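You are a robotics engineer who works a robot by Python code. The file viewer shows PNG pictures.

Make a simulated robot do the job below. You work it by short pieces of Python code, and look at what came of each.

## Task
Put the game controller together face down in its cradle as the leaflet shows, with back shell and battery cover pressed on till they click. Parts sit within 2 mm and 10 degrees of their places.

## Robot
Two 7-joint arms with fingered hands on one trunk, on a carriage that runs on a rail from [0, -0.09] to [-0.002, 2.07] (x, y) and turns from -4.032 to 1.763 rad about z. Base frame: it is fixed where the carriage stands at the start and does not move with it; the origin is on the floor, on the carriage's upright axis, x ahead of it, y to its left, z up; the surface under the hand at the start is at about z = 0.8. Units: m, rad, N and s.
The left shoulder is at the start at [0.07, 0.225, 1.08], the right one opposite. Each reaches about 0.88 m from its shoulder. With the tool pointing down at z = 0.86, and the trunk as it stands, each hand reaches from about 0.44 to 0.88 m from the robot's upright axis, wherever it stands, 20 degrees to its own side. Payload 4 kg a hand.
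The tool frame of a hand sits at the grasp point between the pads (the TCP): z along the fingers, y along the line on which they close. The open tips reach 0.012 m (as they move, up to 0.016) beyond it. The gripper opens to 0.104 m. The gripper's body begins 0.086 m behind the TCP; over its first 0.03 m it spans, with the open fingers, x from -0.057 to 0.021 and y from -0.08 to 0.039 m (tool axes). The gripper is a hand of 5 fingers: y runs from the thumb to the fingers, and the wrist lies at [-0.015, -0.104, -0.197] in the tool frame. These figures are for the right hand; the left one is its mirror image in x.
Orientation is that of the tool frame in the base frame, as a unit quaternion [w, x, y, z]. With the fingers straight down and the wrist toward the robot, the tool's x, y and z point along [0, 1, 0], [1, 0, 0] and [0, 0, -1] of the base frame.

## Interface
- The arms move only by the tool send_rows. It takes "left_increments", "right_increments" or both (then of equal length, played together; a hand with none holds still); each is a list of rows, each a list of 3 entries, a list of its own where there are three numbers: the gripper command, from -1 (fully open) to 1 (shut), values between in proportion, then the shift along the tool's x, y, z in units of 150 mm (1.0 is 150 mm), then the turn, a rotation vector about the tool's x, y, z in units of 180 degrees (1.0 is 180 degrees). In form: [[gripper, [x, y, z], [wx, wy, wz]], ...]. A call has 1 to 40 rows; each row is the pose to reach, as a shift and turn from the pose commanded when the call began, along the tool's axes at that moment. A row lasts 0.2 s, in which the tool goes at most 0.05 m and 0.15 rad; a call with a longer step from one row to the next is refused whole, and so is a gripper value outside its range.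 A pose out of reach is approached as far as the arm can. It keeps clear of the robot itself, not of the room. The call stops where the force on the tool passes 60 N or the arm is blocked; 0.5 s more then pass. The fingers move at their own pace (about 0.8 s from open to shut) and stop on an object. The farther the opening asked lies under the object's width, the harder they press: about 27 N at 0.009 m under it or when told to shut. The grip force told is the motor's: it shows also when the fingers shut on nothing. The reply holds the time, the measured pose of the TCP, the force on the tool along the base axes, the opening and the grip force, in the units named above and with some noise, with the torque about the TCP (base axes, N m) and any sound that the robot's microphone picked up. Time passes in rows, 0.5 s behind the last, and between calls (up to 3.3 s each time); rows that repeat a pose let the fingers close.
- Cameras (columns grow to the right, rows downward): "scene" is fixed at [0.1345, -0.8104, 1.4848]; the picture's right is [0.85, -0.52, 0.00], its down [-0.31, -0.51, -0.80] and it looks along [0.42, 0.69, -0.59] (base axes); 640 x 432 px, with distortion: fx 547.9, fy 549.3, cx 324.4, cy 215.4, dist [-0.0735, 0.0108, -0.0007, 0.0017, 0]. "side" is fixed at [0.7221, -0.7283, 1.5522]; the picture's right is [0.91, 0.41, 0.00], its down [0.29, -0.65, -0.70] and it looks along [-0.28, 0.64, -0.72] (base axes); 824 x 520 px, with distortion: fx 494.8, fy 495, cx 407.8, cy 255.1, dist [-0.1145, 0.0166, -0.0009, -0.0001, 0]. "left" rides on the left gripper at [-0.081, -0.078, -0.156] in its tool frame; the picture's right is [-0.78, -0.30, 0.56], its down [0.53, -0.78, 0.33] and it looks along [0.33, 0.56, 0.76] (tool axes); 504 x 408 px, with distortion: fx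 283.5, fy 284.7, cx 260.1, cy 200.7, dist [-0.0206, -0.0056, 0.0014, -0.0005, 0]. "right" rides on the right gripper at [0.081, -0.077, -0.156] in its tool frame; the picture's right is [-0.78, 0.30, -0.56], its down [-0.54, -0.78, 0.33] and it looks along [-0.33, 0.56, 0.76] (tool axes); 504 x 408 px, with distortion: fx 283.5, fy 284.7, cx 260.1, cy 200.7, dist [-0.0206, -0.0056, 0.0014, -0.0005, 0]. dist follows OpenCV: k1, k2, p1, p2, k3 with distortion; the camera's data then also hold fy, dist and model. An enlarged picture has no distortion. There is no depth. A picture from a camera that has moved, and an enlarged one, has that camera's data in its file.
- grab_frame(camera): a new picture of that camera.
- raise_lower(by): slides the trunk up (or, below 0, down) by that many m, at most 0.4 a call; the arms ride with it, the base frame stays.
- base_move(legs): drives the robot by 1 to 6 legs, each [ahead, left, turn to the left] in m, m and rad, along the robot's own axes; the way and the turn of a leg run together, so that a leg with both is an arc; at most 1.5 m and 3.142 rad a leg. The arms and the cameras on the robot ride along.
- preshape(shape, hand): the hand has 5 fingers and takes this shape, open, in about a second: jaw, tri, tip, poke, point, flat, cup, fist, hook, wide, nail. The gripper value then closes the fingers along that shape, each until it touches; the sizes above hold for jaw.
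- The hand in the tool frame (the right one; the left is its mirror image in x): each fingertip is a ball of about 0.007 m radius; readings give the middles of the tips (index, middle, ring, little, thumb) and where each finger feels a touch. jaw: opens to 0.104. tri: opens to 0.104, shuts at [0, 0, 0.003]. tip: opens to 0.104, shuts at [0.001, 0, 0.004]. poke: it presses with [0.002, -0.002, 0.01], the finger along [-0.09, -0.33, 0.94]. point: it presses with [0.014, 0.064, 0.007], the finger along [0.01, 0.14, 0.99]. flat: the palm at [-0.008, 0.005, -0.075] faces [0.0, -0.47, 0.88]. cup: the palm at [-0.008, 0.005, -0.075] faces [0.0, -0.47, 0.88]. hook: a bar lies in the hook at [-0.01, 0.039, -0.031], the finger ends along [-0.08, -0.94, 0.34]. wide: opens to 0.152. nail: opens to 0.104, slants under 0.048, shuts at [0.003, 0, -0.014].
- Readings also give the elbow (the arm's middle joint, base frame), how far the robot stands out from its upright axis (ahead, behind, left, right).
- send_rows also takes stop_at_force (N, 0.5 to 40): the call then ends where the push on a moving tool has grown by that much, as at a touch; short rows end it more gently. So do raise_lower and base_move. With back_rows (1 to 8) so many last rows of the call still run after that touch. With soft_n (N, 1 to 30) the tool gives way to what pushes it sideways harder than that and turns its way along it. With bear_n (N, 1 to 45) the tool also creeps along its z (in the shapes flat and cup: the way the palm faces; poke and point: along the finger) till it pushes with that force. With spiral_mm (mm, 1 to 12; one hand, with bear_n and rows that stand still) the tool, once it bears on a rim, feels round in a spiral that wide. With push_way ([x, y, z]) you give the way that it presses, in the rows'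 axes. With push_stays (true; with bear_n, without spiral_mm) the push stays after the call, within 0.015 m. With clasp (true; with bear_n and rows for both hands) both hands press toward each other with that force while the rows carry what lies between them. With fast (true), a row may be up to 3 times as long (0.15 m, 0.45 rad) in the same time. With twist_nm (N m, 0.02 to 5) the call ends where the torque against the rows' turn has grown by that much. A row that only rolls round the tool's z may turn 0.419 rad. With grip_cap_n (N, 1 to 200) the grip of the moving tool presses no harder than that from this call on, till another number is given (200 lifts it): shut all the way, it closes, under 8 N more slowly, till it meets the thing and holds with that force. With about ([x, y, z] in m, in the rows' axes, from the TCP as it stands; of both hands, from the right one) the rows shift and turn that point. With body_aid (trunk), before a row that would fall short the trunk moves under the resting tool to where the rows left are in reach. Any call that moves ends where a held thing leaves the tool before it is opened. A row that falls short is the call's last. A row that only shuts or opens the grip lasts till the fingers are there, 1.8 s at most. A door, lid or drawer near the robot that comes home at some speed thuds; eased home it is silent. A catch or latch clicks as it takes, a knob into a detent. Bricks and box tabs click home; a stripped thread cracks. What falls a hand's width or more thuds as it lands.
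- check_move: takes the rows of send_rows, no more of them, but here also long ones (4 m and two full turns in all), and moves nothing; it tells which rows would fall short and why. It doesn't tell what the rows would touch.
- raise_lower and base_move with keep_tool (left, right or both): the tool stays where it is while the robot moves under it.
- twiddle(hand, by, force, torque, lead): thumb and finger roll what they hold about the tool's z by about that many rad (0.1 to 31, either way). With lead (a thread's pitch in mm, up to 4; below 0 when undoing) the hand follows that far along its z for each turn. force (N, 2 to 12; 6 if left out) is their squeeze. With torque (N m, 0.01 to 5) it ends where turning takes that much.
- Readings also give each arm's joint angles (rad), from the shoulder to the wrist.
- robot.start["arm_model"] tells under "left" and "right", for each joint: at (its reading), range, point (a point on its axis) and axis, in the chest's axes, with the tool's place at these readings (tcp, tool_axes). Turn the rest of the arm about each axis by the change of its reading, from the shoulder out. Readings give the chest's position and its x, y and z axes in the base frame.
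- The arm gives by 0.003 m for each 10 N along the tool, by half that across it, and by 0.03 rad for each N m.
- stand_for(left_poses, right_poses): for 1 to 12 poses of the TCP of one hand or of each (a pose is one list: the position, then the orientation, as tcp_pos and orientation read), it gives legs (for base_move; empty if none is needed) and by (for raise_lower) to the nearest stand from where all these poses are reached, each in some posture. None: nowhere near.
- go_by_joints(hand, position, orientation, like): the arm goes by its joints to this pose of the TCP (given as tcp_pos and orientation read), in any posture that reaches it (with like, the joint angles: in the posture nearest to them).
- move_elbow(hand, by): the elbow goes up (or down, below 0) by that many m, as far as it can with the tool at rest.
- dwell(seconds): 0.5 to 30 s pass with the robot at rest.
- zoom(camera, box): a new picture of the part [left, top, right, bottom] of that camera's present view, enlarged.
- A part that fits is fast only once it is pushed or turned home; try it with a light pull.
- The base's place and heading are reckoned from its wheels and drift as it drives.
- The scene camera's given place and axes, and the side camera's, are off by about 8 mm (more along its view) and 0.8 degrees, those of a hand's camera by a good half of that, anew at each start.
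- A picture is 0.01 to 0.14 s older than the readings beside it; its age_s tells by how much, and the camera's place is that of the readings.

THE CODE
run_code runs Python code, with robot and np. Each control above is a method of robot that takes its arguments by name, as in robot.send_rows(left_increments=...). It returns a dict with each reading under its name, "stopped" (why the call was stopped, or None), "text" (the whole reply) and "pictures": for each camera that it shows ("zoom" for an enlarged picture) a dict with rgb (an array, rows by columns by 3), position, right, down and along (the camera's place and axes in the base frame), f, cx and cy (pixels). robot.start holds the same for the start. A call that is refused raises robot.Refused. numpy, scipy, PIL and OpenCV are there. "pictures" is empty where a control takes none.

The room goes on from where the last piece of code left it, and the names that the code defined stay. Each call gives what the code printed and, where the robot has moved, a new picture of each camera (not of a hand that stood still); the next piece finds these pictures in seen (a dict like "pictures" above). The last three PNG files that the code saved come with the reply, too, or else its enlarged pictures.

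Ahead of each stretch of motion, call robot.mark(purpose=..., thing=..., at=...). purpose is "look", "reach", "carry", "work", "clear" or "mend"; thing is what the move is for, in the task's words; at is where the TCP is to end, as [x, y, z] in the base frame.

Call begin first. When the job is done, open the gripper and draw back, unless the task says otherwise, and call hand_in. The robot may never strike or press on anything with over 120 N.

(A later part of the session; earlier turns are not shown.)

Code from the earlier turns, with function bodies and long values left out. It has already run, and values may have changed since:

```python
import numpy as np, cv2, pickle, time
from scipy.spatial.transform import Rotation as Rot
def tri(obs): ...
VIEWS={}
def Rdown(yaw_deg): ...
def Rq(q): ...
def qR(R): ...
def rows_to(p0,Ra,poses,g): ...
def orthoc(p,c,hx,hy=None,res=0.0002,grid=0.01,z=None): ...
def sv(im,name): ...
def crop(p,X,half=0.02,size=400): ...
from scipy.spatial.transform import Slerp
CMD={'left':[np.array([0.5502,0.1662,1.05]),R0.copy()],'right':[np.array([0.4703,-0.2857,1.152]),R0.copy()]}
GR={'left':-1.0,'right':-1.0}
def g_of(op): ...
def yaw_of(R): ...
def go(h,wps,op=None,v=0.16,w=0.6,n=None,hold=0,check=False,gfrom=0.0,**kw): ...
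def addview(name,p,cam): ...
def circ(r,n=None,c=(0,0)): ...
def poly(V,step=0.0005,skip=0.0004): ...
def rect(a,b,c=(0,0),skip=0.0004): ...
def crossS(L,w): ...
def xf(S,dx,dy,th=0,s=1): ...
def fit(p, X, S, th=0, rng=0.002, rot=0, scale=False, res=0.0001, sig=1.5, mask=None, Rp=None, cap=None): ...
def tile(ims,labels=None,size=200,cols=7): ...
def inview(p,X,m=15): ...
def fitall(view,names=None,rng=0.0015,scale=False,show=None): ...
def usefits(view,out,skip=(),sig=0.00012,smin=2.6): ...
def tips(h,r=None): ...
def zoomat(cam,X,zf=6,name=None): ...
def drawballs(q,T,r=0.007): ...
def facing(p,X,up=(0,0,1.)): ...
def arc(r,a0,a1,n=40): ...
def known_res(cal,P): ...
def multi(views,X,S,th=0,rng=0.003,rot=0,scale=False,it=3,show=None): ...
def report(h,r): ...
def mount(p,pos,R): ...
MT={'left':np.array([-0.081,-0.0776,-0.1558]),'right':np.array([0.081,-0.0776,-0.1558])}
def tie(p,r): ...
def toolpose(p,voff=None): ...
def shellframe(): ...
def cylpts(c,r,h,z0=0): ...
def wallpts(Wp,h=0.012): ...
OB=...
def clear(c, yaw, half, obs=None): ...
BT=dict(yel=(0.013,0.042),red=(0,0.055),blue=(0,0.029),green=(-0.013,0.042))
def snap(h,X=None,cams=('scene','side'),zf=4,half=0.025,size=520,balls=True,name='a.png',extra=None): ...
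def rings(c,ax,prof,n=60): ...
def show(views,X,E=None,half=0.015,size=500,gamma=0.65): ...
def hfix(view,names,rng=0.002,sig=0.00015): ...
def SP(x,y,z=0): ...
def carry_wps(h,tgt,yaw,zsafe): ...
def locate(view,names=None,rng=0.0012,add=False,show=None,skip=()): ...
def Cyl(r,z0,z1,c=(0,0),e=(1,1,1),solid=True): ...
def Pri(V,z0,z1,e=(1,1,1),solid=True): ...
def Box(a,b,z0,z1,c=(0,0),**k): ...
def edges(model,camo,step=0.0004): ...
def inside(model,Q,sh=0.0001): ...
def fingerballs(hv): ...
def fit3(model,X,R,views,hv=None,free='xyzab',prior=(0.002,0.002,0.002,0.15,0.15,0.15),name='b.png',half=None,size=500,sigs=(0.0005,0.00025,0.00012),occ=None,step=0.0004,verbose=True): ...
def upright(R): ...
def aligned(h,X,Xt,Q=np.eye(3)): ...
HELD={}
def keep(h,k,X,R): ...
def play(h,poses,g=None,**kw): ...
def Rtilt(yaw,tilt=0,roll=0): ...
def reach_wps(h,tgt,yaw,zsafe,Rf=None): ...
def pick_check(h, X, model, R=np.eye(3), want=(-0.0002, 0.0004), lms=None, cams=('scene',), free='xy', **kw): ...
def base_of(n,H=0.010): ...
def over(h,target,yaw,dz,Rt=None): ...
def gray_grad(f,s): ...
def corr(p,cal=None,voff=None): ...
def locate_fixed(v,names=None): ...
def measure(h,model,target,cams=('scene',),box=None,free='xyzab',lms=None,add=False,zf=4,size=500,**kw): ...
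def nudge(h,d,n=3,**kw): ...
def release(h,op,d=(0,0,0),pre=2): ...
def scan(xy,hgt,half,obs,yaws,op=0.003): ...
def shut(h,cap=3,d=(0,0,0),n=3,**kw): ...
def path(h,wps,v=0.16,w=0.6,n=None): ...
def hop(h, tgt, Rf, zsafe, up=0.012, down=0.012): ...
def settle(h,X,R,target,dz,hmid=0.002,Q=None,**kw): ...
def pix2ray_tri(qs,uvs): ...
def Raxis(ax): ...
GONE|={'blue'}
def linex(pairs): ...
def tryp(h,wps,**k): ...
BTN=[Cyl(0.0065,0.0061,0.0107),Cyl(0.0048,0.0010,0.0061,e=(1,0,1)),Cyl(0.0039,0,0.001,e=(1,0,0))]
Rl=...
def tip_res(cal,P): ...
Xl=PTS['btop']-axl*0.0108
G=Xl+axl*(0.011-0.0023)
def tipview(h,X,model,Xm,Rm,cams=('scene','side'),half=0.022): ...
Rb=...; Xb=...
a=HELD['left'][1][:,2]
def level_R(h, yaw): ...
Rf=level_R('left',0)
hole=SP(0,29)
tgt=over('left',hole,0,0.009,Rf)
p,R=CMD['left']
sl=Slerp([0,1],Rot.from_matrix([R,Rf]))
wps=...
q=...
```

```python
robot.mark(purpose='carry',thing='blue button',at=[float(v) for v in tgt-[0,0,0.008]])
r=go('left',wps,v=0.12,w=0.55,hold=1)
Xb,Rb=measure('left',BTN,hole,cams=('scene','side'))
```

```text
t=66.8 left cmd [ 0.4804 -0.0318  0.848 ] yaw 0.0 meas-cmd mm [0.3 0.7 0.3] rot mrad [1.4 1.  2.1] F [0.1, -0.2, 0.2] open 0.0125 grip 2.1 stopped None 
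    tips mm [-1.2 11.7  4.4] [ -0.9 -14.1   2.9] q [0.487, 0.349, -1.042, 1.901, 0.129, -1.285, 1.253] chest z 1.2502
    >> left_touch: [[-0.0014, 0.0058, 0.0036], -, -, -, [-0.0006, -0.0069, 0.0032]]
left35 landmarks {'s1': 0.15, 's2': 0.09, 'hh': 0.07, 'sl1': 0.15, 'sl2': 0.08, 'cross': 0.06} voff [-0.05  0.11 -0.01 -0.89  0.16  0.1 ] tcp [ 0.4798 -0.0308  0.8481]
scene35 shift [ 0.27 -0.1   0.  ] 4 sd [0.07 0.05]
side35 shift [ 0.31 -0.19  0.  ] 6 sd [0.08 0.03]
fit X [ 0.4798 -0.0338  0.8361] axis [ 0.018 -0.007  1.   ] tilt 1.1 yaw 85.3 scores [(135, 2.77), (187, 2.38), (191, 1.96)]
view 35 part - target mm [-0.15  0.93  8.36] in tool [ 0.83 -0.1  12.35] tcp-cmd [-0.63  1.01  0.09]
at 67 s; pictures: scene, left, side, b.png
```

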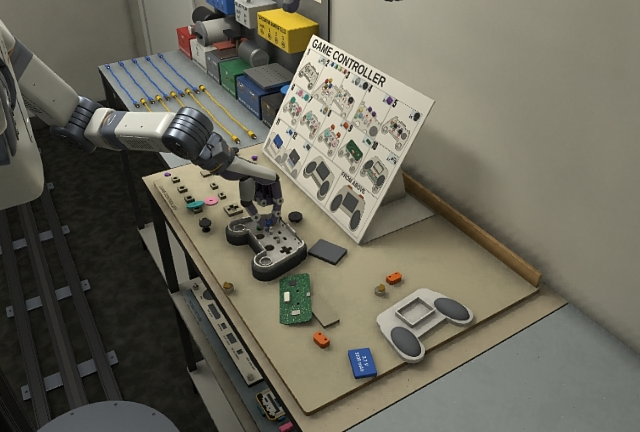

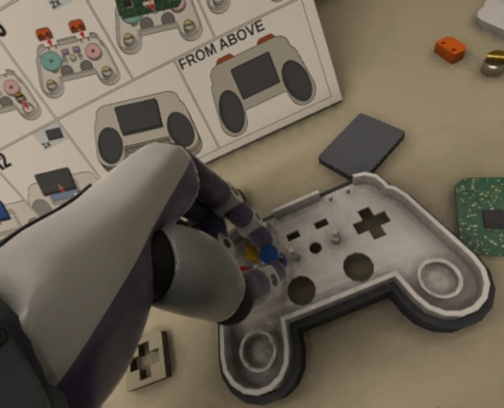

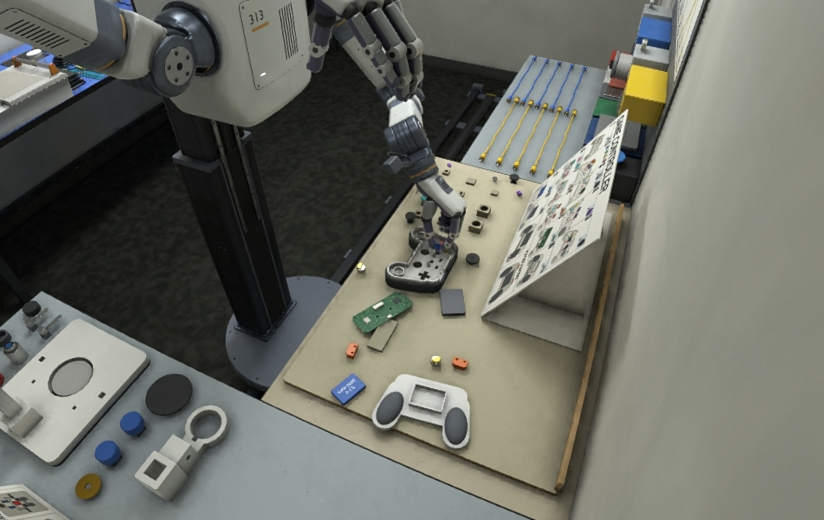

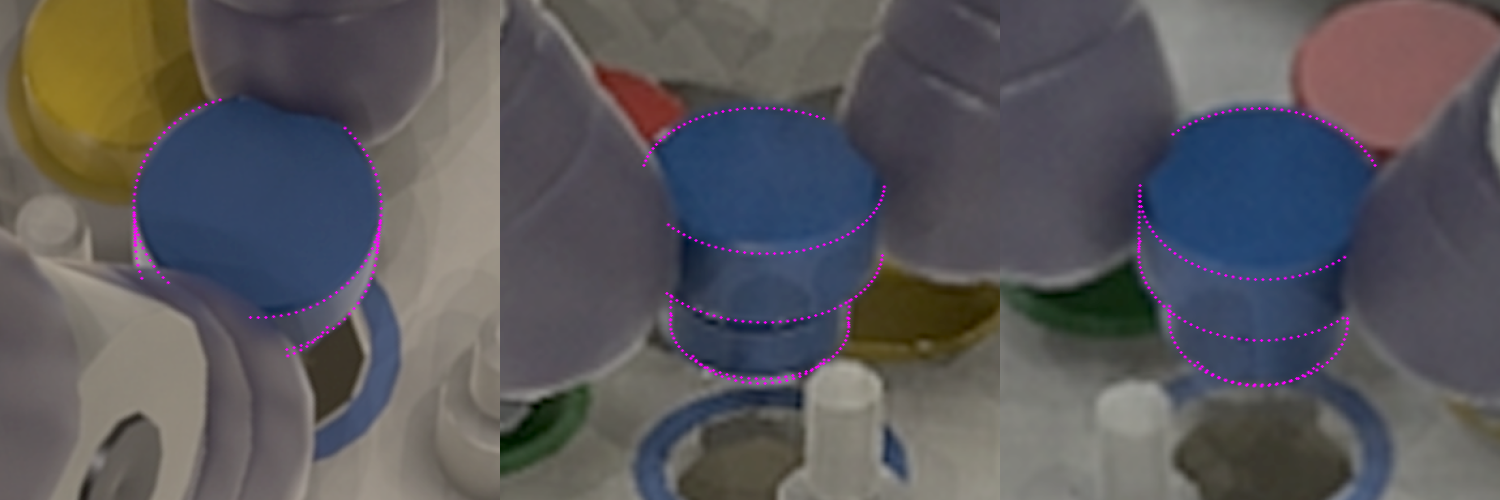

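```python
r=settle('left',Xb,Rb,hole,0.0022)
Xb,Rb=measure('left',BTN,hole,cams=('scene','side'))
```

```text
t=67.9 left cmd [ 0.4805 -0.0327  0.8419] yaw 0.0 meas-cmd mm [ 0.5 -0.2  0.7] rot mrad [1.4 1.  2.1] F [0.6, -0.1, -0.4] open 0.0125 grip 2.5 stopped None 
    tips mm [-1.2 11.7  4.4] [ -0.9 -14.1   2.9] q [0.482, 0.344, -1.045, 1.885, 0.12, -1.271, 1.255] chest z 1.2502
    >> left_touch: [[-0.0018, 0.0063, 0.0044], -, -, -, [-0.001, -0.0056, 0.003]]
left36 landmarks {'s1': 0.05, 's2': 0.07, 'hh': 0.06, 'sl1': 0.13, 'sl2': 0.07, 'cross': 0.12} voff [-0.15  0.05  0.26 -0.82 -0.22  0.2 ] tcp [ 0.48   -0.0331  0.8428]
scene36 shift [ 0.31 -0.    0.  ] 5 sd [0.05 0.08]
side36 shift [ 0.3  -0.15  0.  ] 6 sd [0.07 0.04]
fit X [ 0.48   -0.036   0.8309] axis [ 0.022 -0.025  0.999] tilt 1.9 yaw 85.2 scores [(133, 2.77), (187, 2.07), (186, 1.95)]
view 36 part - target mm [ 0.06 -1.23  3.17] in tool [ 1.01 -0.13 12.22] tcp-cmd [-0.51 -0.42  0.99]
at 68 s; pictures: scene, left, side, b.png
```

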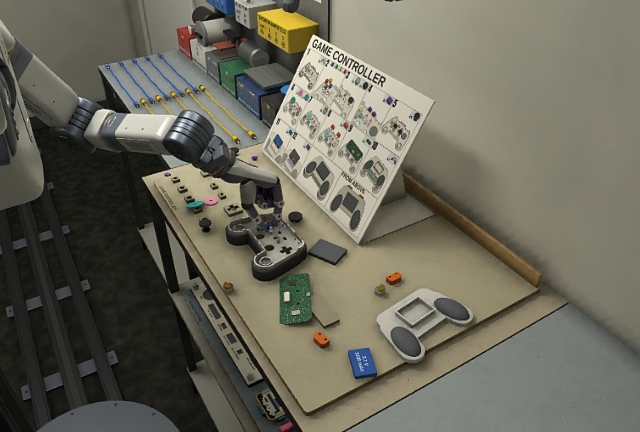

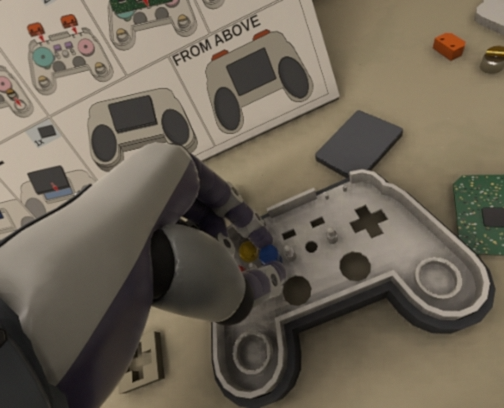

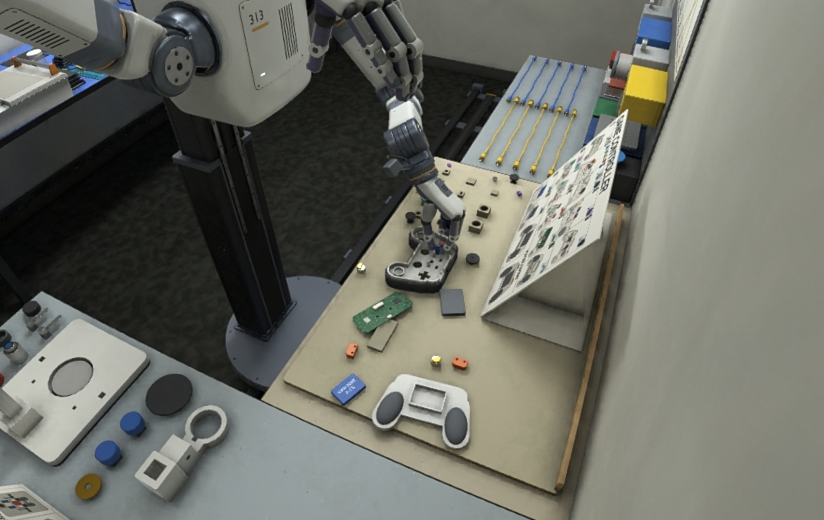

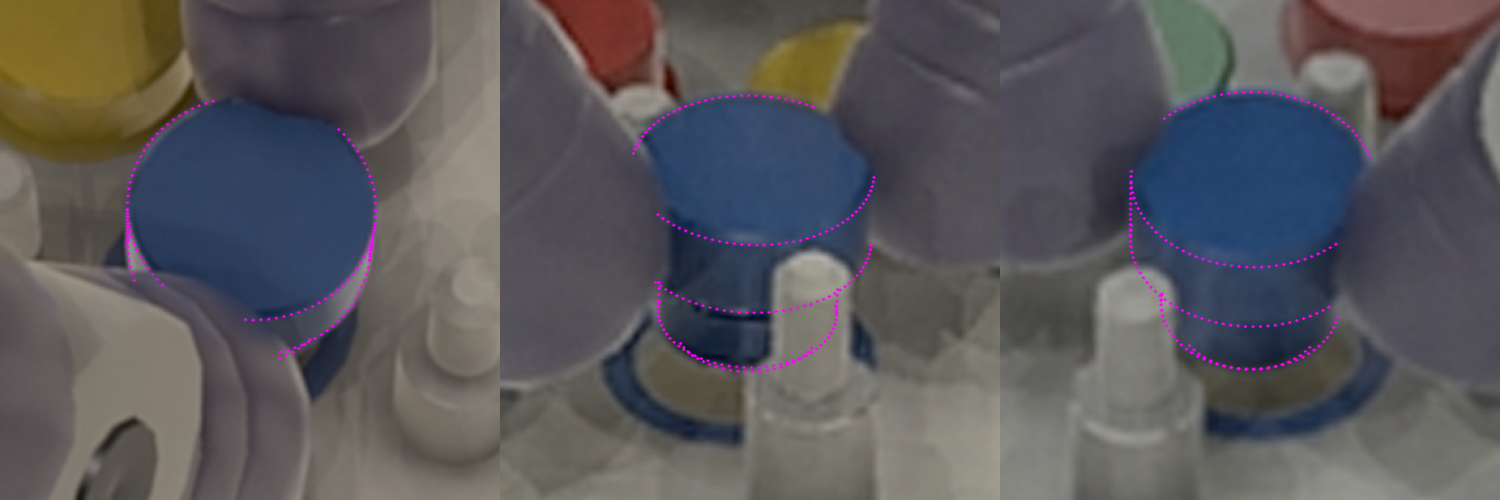

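```python
r=nudge('left',(-0.1,1.3,-1.4))
Xb,Rb=measure('left',BTN,hole,cams=('scene','side'))
```

```text
t=68.8 left cmd [ 0.4804 -0.0314  0.8405] yaw 0.0 meas-cmd mm [-0.3  0.3  1.3] rot mrad [1.4 1.  2.1] F [-0.3, -0.3, -0.7] open 0.0125 grip 2.6 stopped None 
    tips mm [-1.2 11.7  4.4] [ -0.9 -14.1   2.9] q [0.48, 0.347, -1.045, 1.883, 0.12, -1.265, 1.253] chest z 1.2502
    >> left_touch: [[-0.0013, 0.0062, 0.0033], -, -, -, [-0.0008, -0.0065, 0.0029]]
left37 landmarks {'s1': 0.24, 's2': 0.09, 'hh': 0.09, 'sl1': 0.15, 'sl2': 0.07, 'cross': 0.13} voff [-0.08  0.09  0.25  0.21 -0.27 -0.14] tcp [ 0.4805 -0.0314  0.8414]
scene37 shift [ 0.18 -0.1   0.  ] 5 sd [0.08 0.05]
side37 shift [ 0.29 -0.16  0.  ] 6 sd [0.06 0.04]
fit X [ 0.4803 -0.0343  0.8294] axis [ 0.041 -0.026  0.999] tilt 2.8 yaw 85.2 scores [(132, 2.73), (188, 2.16), (186, 2.17)]
view 37 part - target mm [0.4  0.48 1.62] in tool [ 1.   -0.28 12.3 ] tcp-cmd [ 0.08 -0.01  0.92]
at 69 s; pictures: scene, side, b.png
```

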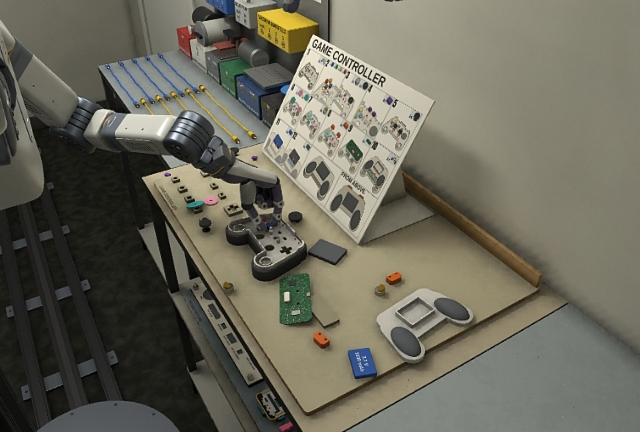

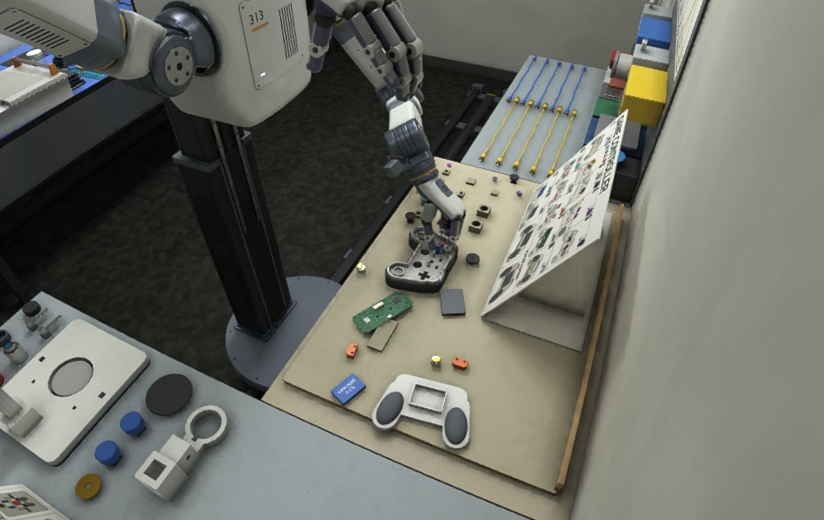

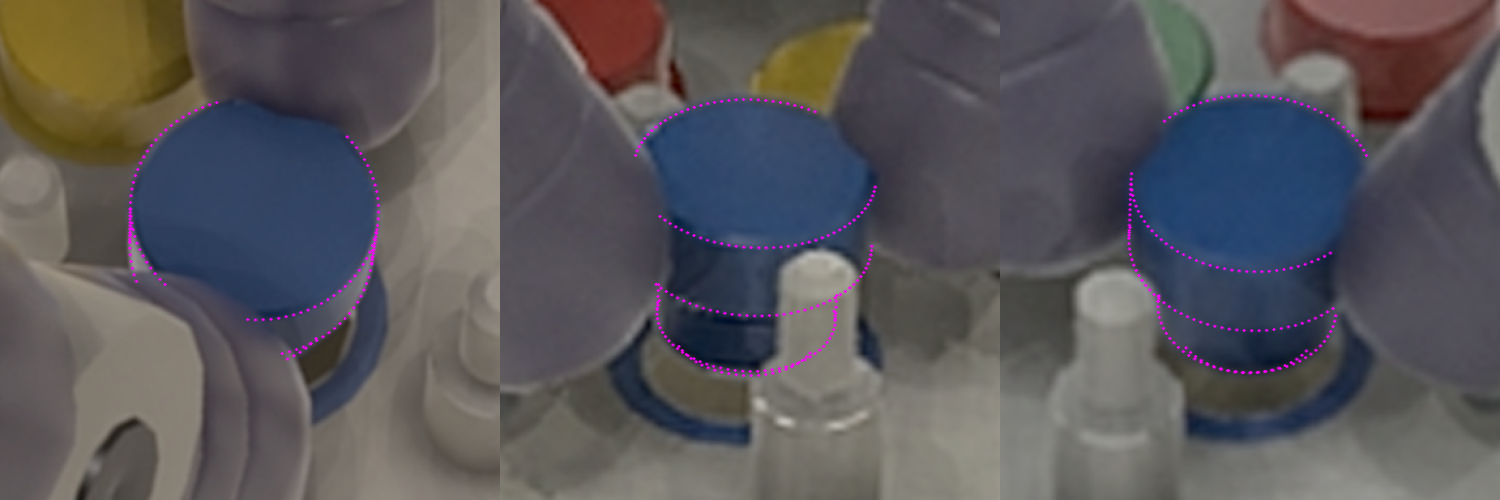

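```python
r=release('left',0.0165,(-0.5,-0.35,-0.6),pre=3)
k=snap('left',X=hole+[0,0,0.004],half=0.02,balls=False)
```

```text
t=70.1 left cmd [ 0.4799 -0.0317  0.8399] yaw 0.0 meas-cmd mm [-0.4  1.4  1.7] rot mrad [1.4 1.  2.1] F [0.7, -0.9, -0.1] open 0.0149 grip 0.0 stopped None 
    tips mm [-0.7 14.2  3.5] [ -0.3 -15.    3.2] q [0.476, 0.349, -1.045, 1.885, 0.119, -1.264, 1.255] chest z 1.2502
    >> left_mean force: [0.03, -0.32, 0.27] | right_mean force: [-0.17, 0.46, 0.03]
snap 38 tcp [ 0.4795 -0.0304  0.841 ]
at 71 s; pictures: scene, side, a.png
```

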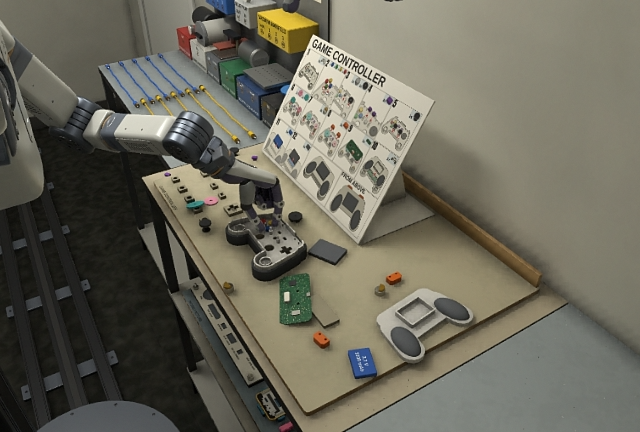

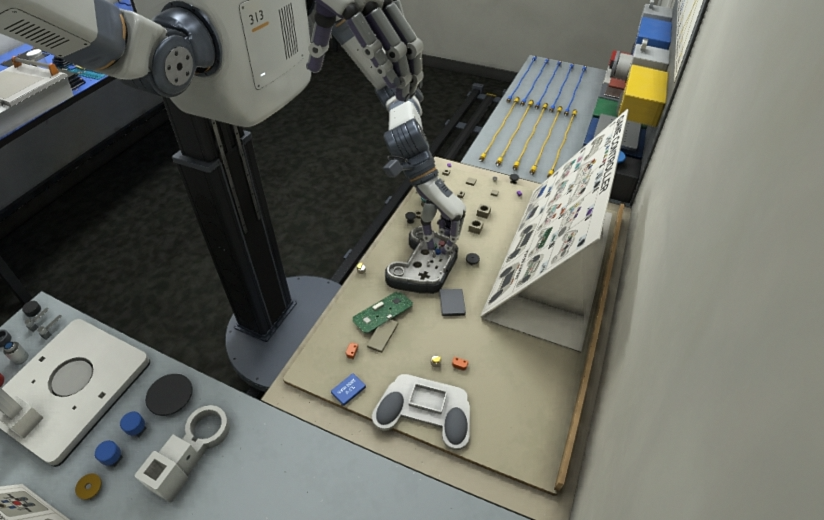

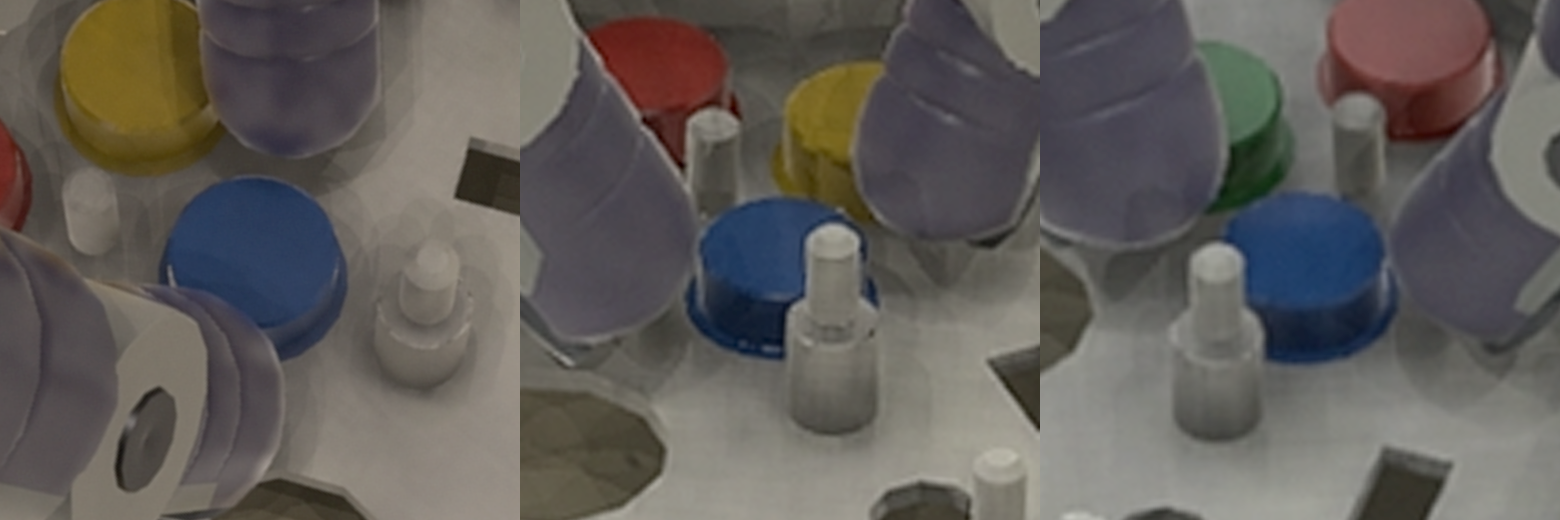

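```python
GONE|={'hb'}; OB['blue']=cylpts(BT['blue'],0.0065,0.005)
for v in ['sceneB','sideB']:
    o=fitall(v,['oct1','oct2','xh','r1','r2','h1','h2','h3','pink','o1a','o2a'],rng=0.001); print(v,np.round([a['d']*1e3 for a in o.values()],2).T)
A=dict(home=[0.514,0.268,0.815],dpad=[0.551,-0.012,0.816],purple1=[0.582,0.245,0.815],purple2=[0.387,0.293,0.805],stick1=[0.384,0.048,0.82],stick2=[0.556,0.30,0.812])
def grid(names,views,half,size=330):
    return np.vstack([np.hstack([show([v],A[n],None,half,size,0.7) for n in names]) for v in views])
sv(grid(['home','purple1','purple2','dpad'],['sceneB','sideB'],0.018,380),'a.png')
sv(grid(['stick1','stick2'],['sceneB','sideB'],0.025,450),'b.png')
sv(np.hstack([orthoc(VIEWS[v],[0.48,0.27,0.81],0.14,0.05,0.00025,0.02) for v in ['sceneB','sideB','left0']]),'c.png')
```

```text
sceneB [[-0.06 -0.06  0.   -0.   -0.   -0.    0.   -0.    0.02  0.01  0.03]
 [-0.01 -0.01  0.    0.   -0.1  -0.01 -0.02 -0.01 -0.01 -0.01  0.01]]
sideB [[ 0.02 -0.03  0.    0.   -0.05 -0.03 -0.03 -0.    0.   -0.    0.01]
 [-0.01  0.03  0.    0.   -0.   -0.03 -0.01  0.02 -0.03  0.01 -0.01]]
at 71 s; pictures: a.png, b.png, c.png
```

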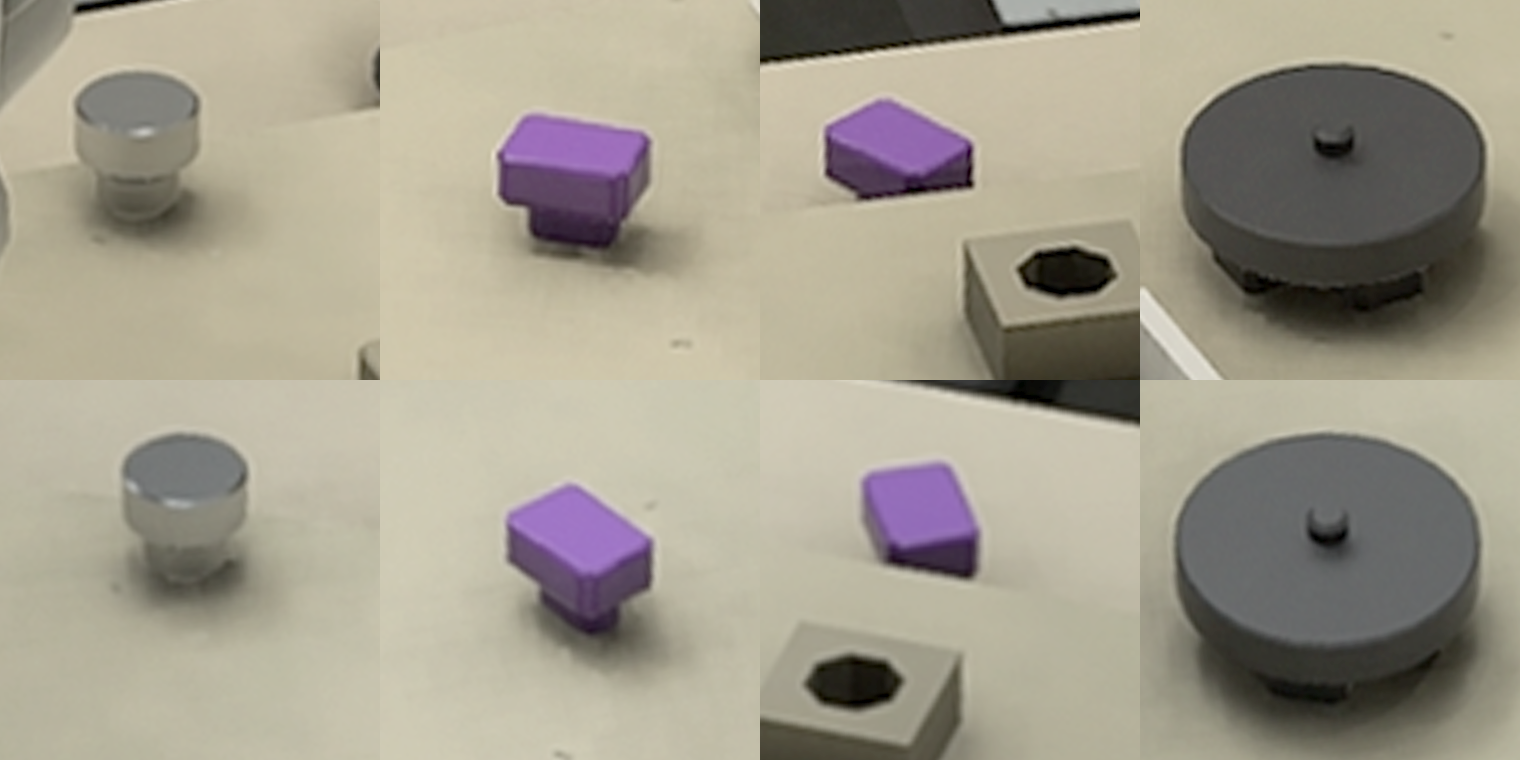

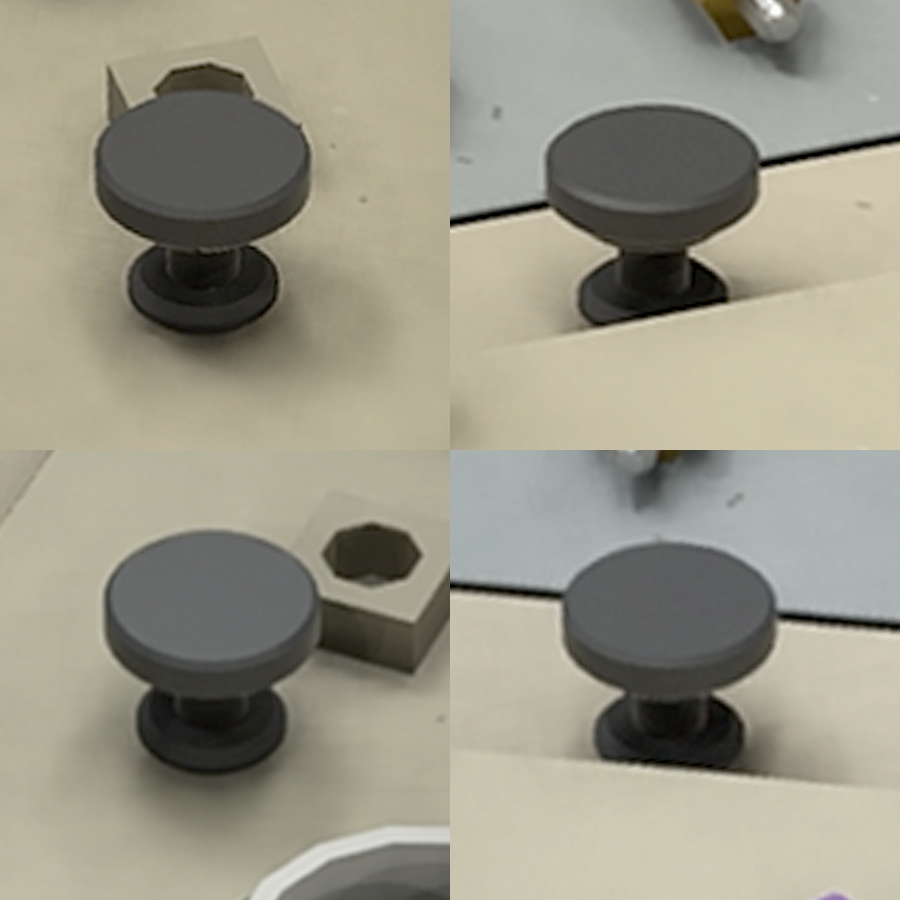

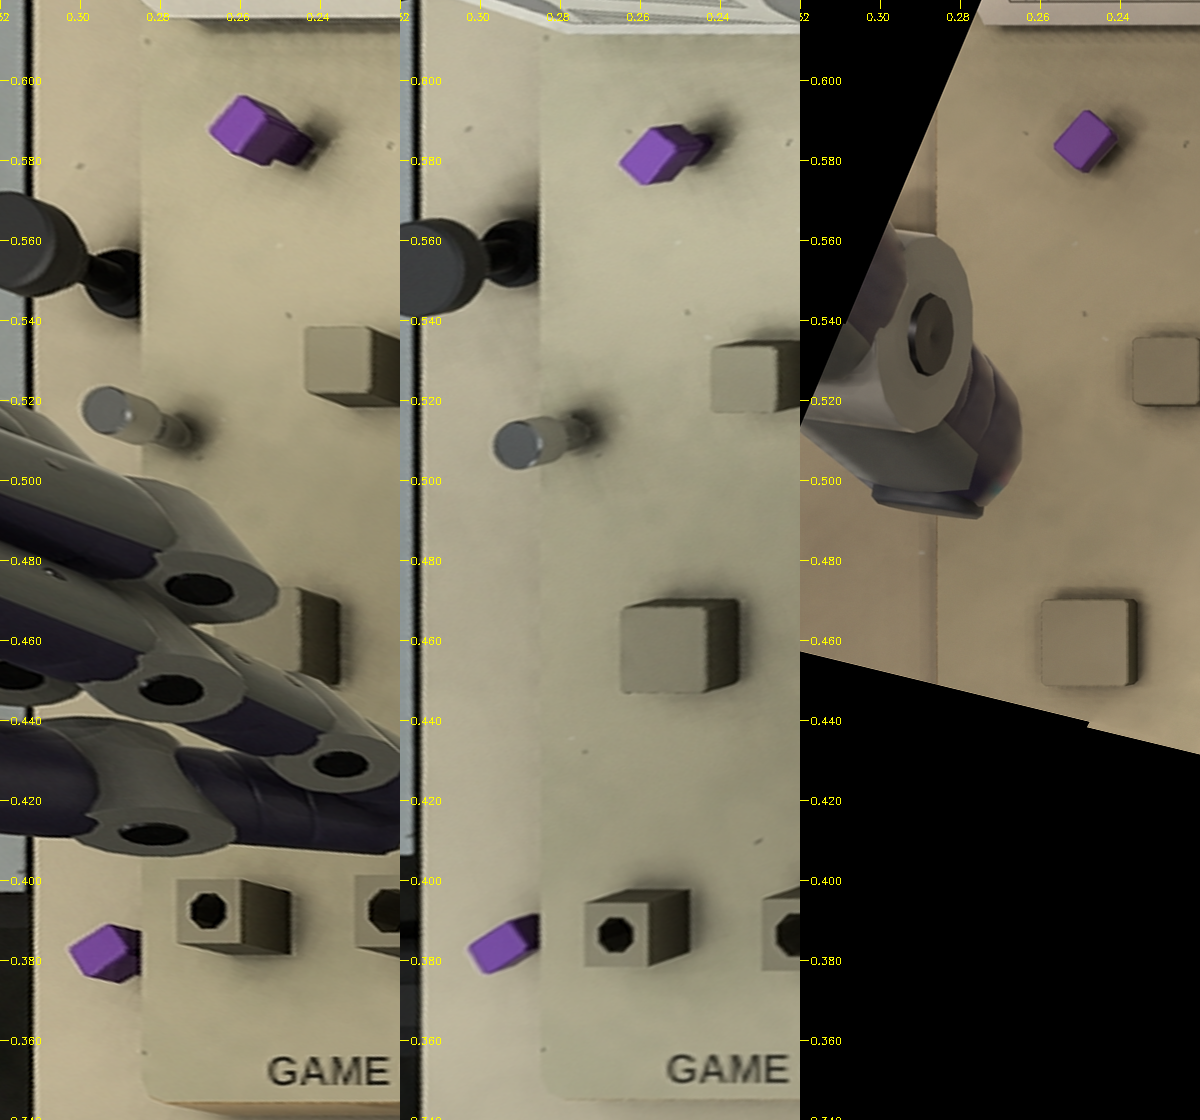

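```python
HOME=[Cyl(0.006,0.0061,0.0107),Cyl(0.0039,0.0012,0.0061,e=(1,0,1)),Cyl(0.0029,0,0.0012,e=(1,0,0))]
ov=[]
Xh,_=multi(['sceneB','sideB'],[0.512,0.274,0.8207],circ(0.0057),rng=0.002,scale=True,show=ov)
Xd,_=multi(['sceneB','sideB','left1'],[0.5515,-0.0125,0.8205],circ(0.0142),rng=0.003,scale=True,show=ov)
Xp1,t1=multi(['sceneB','sideB','left0'],[0.5825,0.2455,0.8207],rect(0.0088,0.0118),th=np.radians(50),rng=0.002,rot=0.3,scale=True,show=ov)
Xp2,t2=multi(['sceneB','sideB'],[0.3825,0.293,0.8107],rect(0.0088,0.0118),th=np.radians(30),rng=0.002,rot=0.4,scale=True,show=ov)
Xs1,_=multi(['sceneB','sideB','left1'],[0.384,0.048,0.830],circ(0.0117),rng=0.004,scale=True,show=ov)
Xs2,_=multi(['sceneB','sideB'],[0.555,0.298,0.820],circ(0.0117),rng=0.004,scale=True,show=ov)
sv(tile(ov,cols=5,size=260),'a.png')
```

```text
X [0.5116 0.2764 0.8208] err mm [0.04 0.04] th [np.float64(0.0), np.float64(0.0)] s [np.float64(0.983), np.float64(0.978)] score [np.float64(2.6), np.float64(2.7)]
X [ 0.5509 -0.0126  0.8208] err mm [0.14 0.13 0.02] th [np.float64(0.0), np.float64(0.0), np.float64(0.0)] s [np.float64(1.016), np.float64(1.0), np.float64(1.015)] score [np.float64(3.9), np.float64(3.4), np.float64(3.0)]
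X [0.5827 0.2457 0.8194] err mm [0.1  0.02 0.11] th [np.float64(48.6), np.float64(48.6), np.float64(48.7)] s [np.float64(1.057), np.float64(1.015), np.float64(1.006)] score [np.float64(3.0), np.float64(2.9), np.float64(2.8)]
X [0.3827 0.2965 0.8094] err mm [0.08 0.08] th [np.float64(31.4), np.float64(32.2)] s [np.float64(1.02), np.float64(1.058)] score [np.float64(3.1), np.float64(2.8)]
X [0.3816 0.0492 0.8292] err mm [0.12 0.18 0.29] th [np.float64(0.0), np.float64(0.0), np.float64(0.0)] s [np.float64(1.024), np.float64(1.023), np.float64(0.995)] score [np.float64(3.2), np.float64(3.0), np.float64(3.8)]
X [0.5547 0.3037 0.8188] err mm [0. 0.] th [np.float64(0.0), np.float64(0.0)] s [np.float64(1.025), np.float64(1.022)] score [np.float64(3.4), np.float64(3.0)]
at 71 s; pictures: a.png
```

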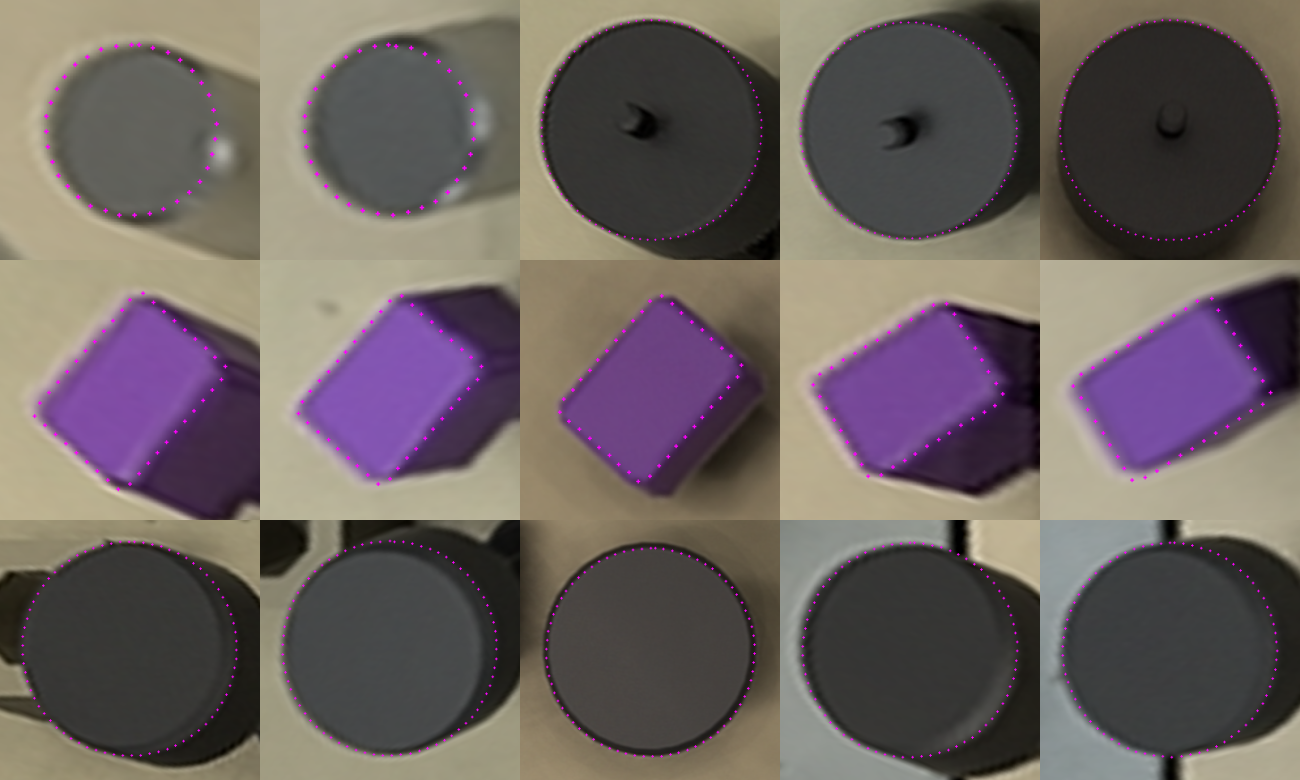

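```python
X=np.array([*Xh[:2],0.810]); yw=-12; tgt=X-Rdown(yw)@[-0.0004,0.0,0]; tgt[2]=0.8223
robot.mark(purpose='reach',thing='grey home button',at=[float(v) for v in tgt])
r=go('left',hop('left',tgt,yw,0.868,up=0.02,down=0.02),op=0.022,gfrom=0.25,v=0.18,hold=2,check=True)
if r: d=pick_check('left',X,HOME,want=(-0.0004,-0.0001),cams=('scene','side'))
```

```text
t=74.7 left cmd [0.5117 0.2768 0.8223] yaw -12.0 meas-cmd mm [-1.8  1.6  0.7] rot mrad [-1.3  1.6  4.1] F [-0.8, 0.7, -0.3] open 0.0216 grip 0.0 stopped None 
    tips mm [-0.1 18.5  3.9] [ -0.4 -17.5   2.5] q [0.48, 1.037, -0.932, 1.883, 0.59, -0.85, 0.707] chest z 1.2497
    >> left_mean force: [-0.04, -0.08, 0.08] | right_mean force: [0.12, 0.27, 0.72]
fit X [0.5111 0.2773 0.81  ] axis [0. 0. 1.] tilt 0.0 yaw 0.0 scores [(199, 2.37)]
view 39 part in tool mm [-0.64  1.17 12.87] seen-known [-0.54  0.9   0.  ] tcp [0.5101 0.2782 0.8229] shift mm [ 1.19 -0.52  0.  ]
at 75 s; pictures: scene, left, side, a.png
```

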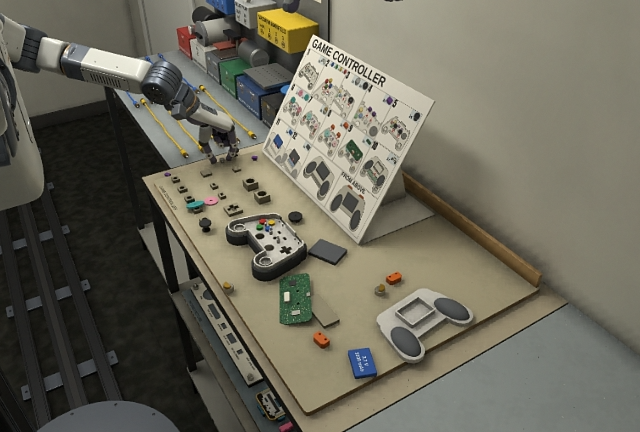

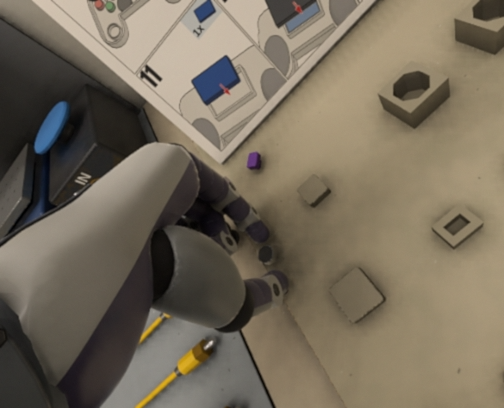

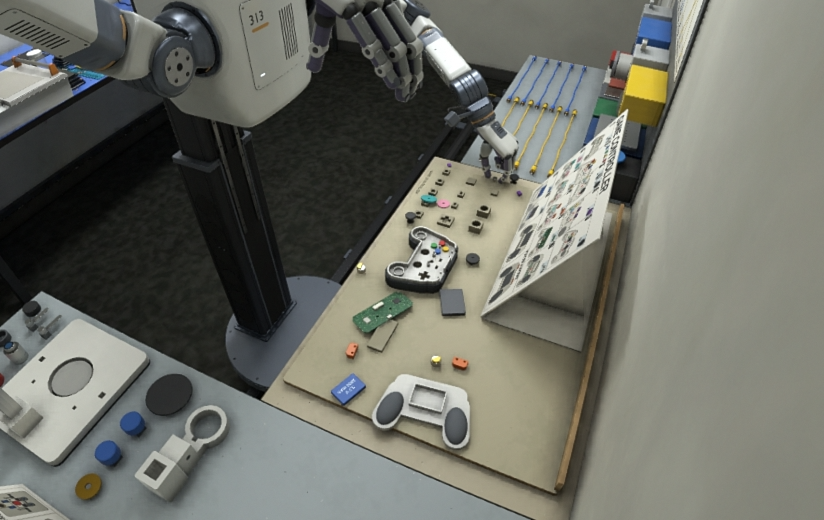

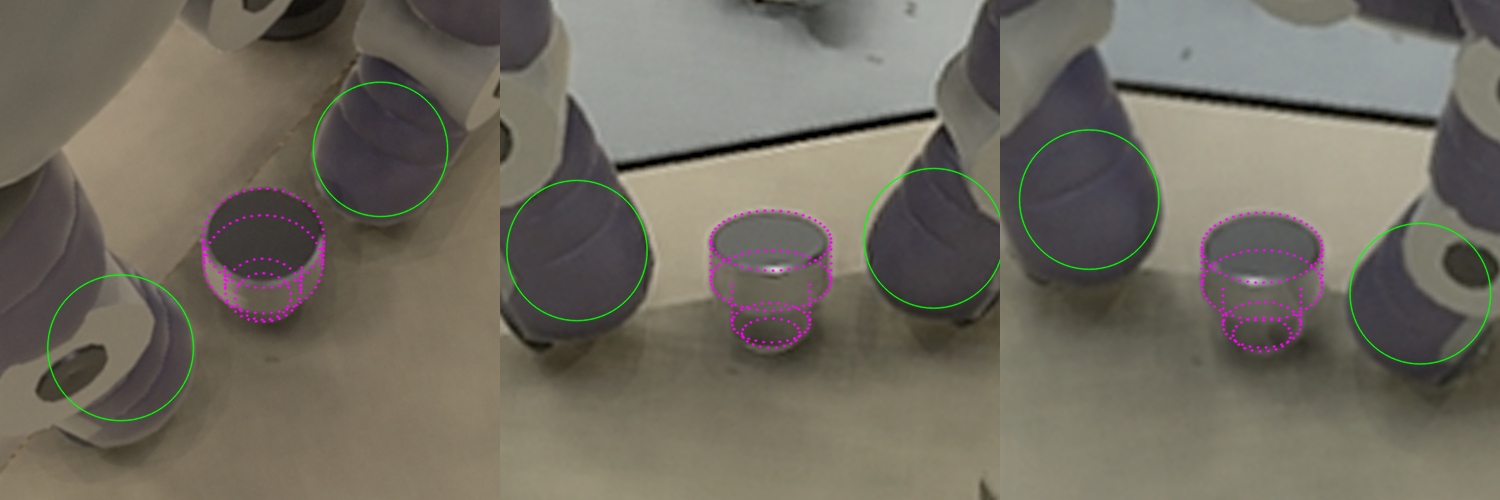

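```python
def shut(h,cap=1.5,d=(0,0,0),**kw):
    p,R=CMD[h]; pre=2 if np.linalg.norm(d)>0.0004 else 1
    return play(h,[(p+np.array(d),R)]*(1+pre),[GR[h]]*pre+[1.0],grip_cap_n=cap,**kw)
r=shut('left',1.5,d+[0,0,-0.0005])
k=snap('left',X=X+[0,0,0.006],half=0.02,balls=False)
```

```text
t=76.4 left cmd [0.5129 0.2762 0.8218] yaw -12.0 meas-cmd mm [-0.   0.5  0.3] rot mrad [-4.4 -1.   4.1] F [0.8, -1.1, 1.7] open 0.009 grip 1.5 stopped None 
    tips mm [-1.  12.5  4.3] [  0.3 -13.2   3.1] q [0.483, 1.03, -0.934, 1.876, 0.59, -0.852, 0.705] chest z 1.2497
    >> left_mean force: [0.74, 0.0, 1.82] | left_touch: [[-0.002, 0.0108, 0.0091], -, -, -, [0.0004, -0.0066, 0.0038]] | right_mean force: [-0.29, -0.17, 0.24]
snap 40 tcp [0.5126 0.2767 0.8219]
at 76 s; pictures: scene, left, side, a.png
```

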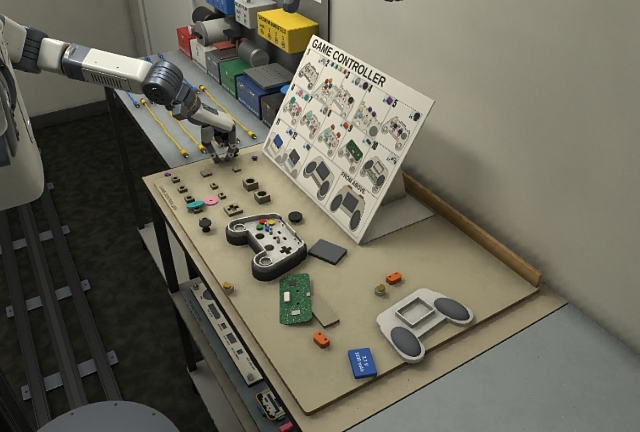

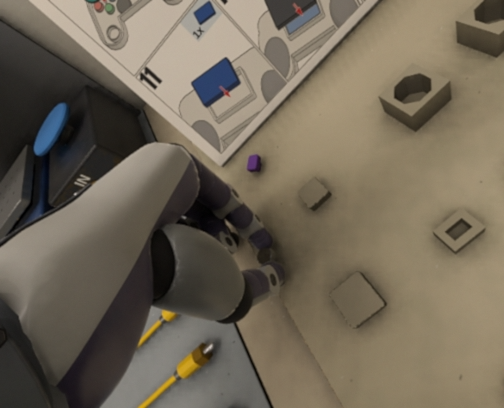

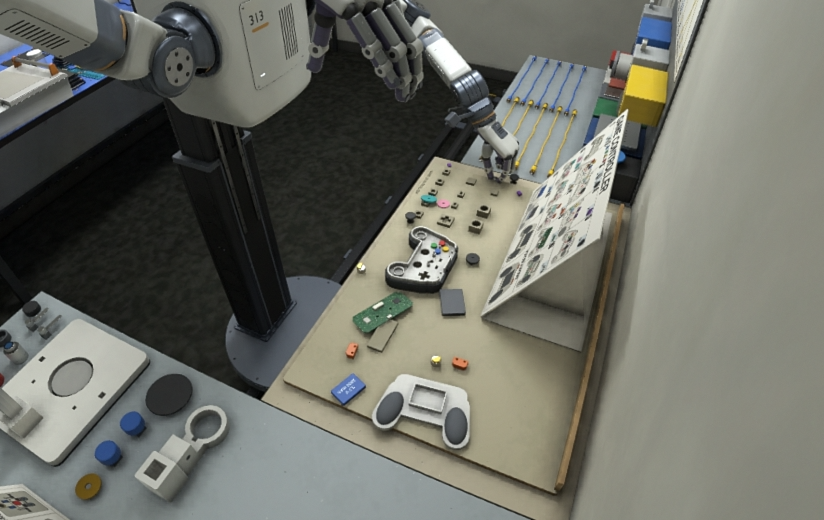

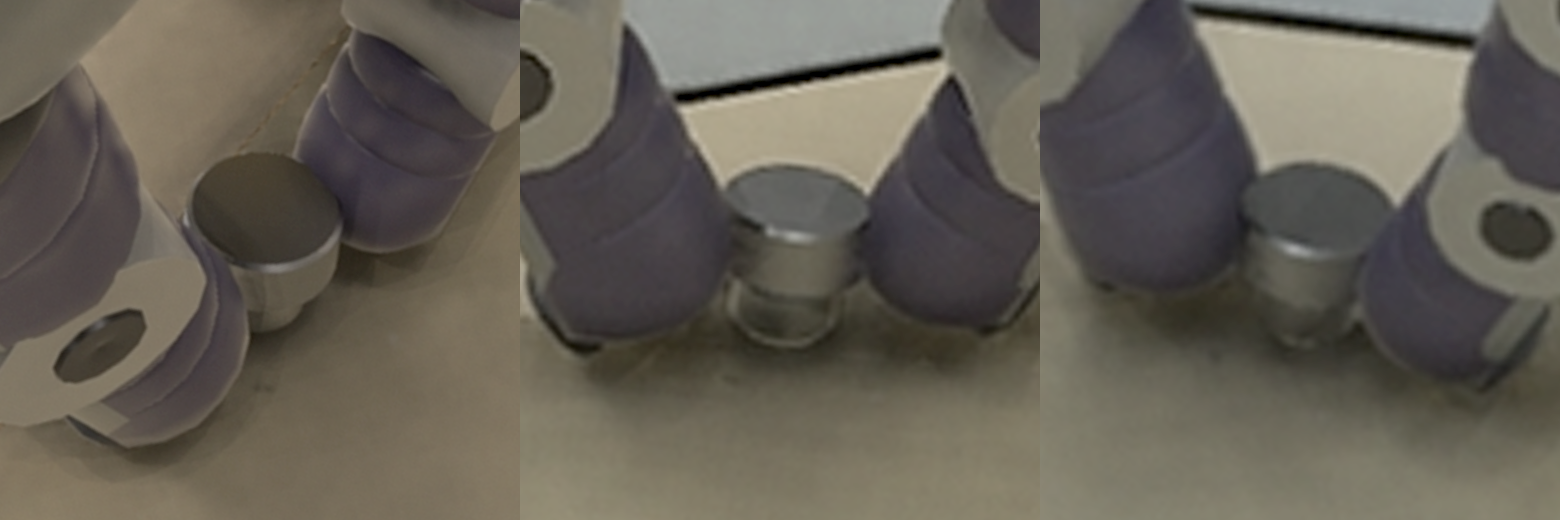

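```python
HELD['left']=(np.array([-0.0006,-0.0002,0.012]),Rdown(yw).T)
hole=SP(-1,0); yw=-5; tgt=over('left',hole,yw,0.006)
robot.mark(purpose='carry',thing='grey home button',at=[float(v) for v in over('left',hole,yw,0.0005)])
r=go('left',hop('left',tgt,yw,0.872,up=0.02,down=0.016),v=0.18,hold=2,check=True,grip_cap_n=2.5)
Xb,Rb=measure('left',HOME,hole,cams=('scene','side'))
```

```text
t=80.3 left cmd [ 0.4792 -0.0632  0.8458] yaw -5.0 meas-cmd mm [0.9 0.8 2. ] rot mrad [ 2.8 -0.1 -1.8] F [-0.6, -0.7, -0.4] open 0.008 grip 2.3 stopped None 
    tips mm [-0.6 11.   3.5] [  0.2 -12.    2.1] q [0.642, 0.161, -1.201, 1.751, 0.075, -1.552, 1.134] chest z 1.2508
    >> left_mean force: [-0.19, -0.14, 0.55] | left_touch: [[-0.0006, 0.0053, 0.0041], -, -, -, [0.0001, -0.006, 0.0042]] | right_mean force: [0.24, -0.16, 0.36]
left41 landmarks {'hh': 0.1, 'sl2': 0.07, 'cross': 0.08, 'm2': 0.05} voff [-0.07  0.08  0.38 -0.31 -0.15 -0.38] tcp [ 0.4796 -0.0624  0.8472]
scene41 shift [-0.1  0.   0. ] 3 sd [0.06 0.04]
side41 shift [ 0.08 -0.08  0.  ] 4 sd [0.07 0.04]
fit X [ 0.4788 -0.0633  0.8354] axis [0.13  0.073 0.989] tilt 8.6 yaw 6.6 scores [(113, 1.86), (141, 1.95), (130, 2.4)]
view 41 part - target mm [-0.1   0.46  7.67] in tool [-1.02 -0.68 11.74] tcp-cmd [0.4  0.79 1.42]
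at 80 s; pictures: scene, left, side, b.png
```

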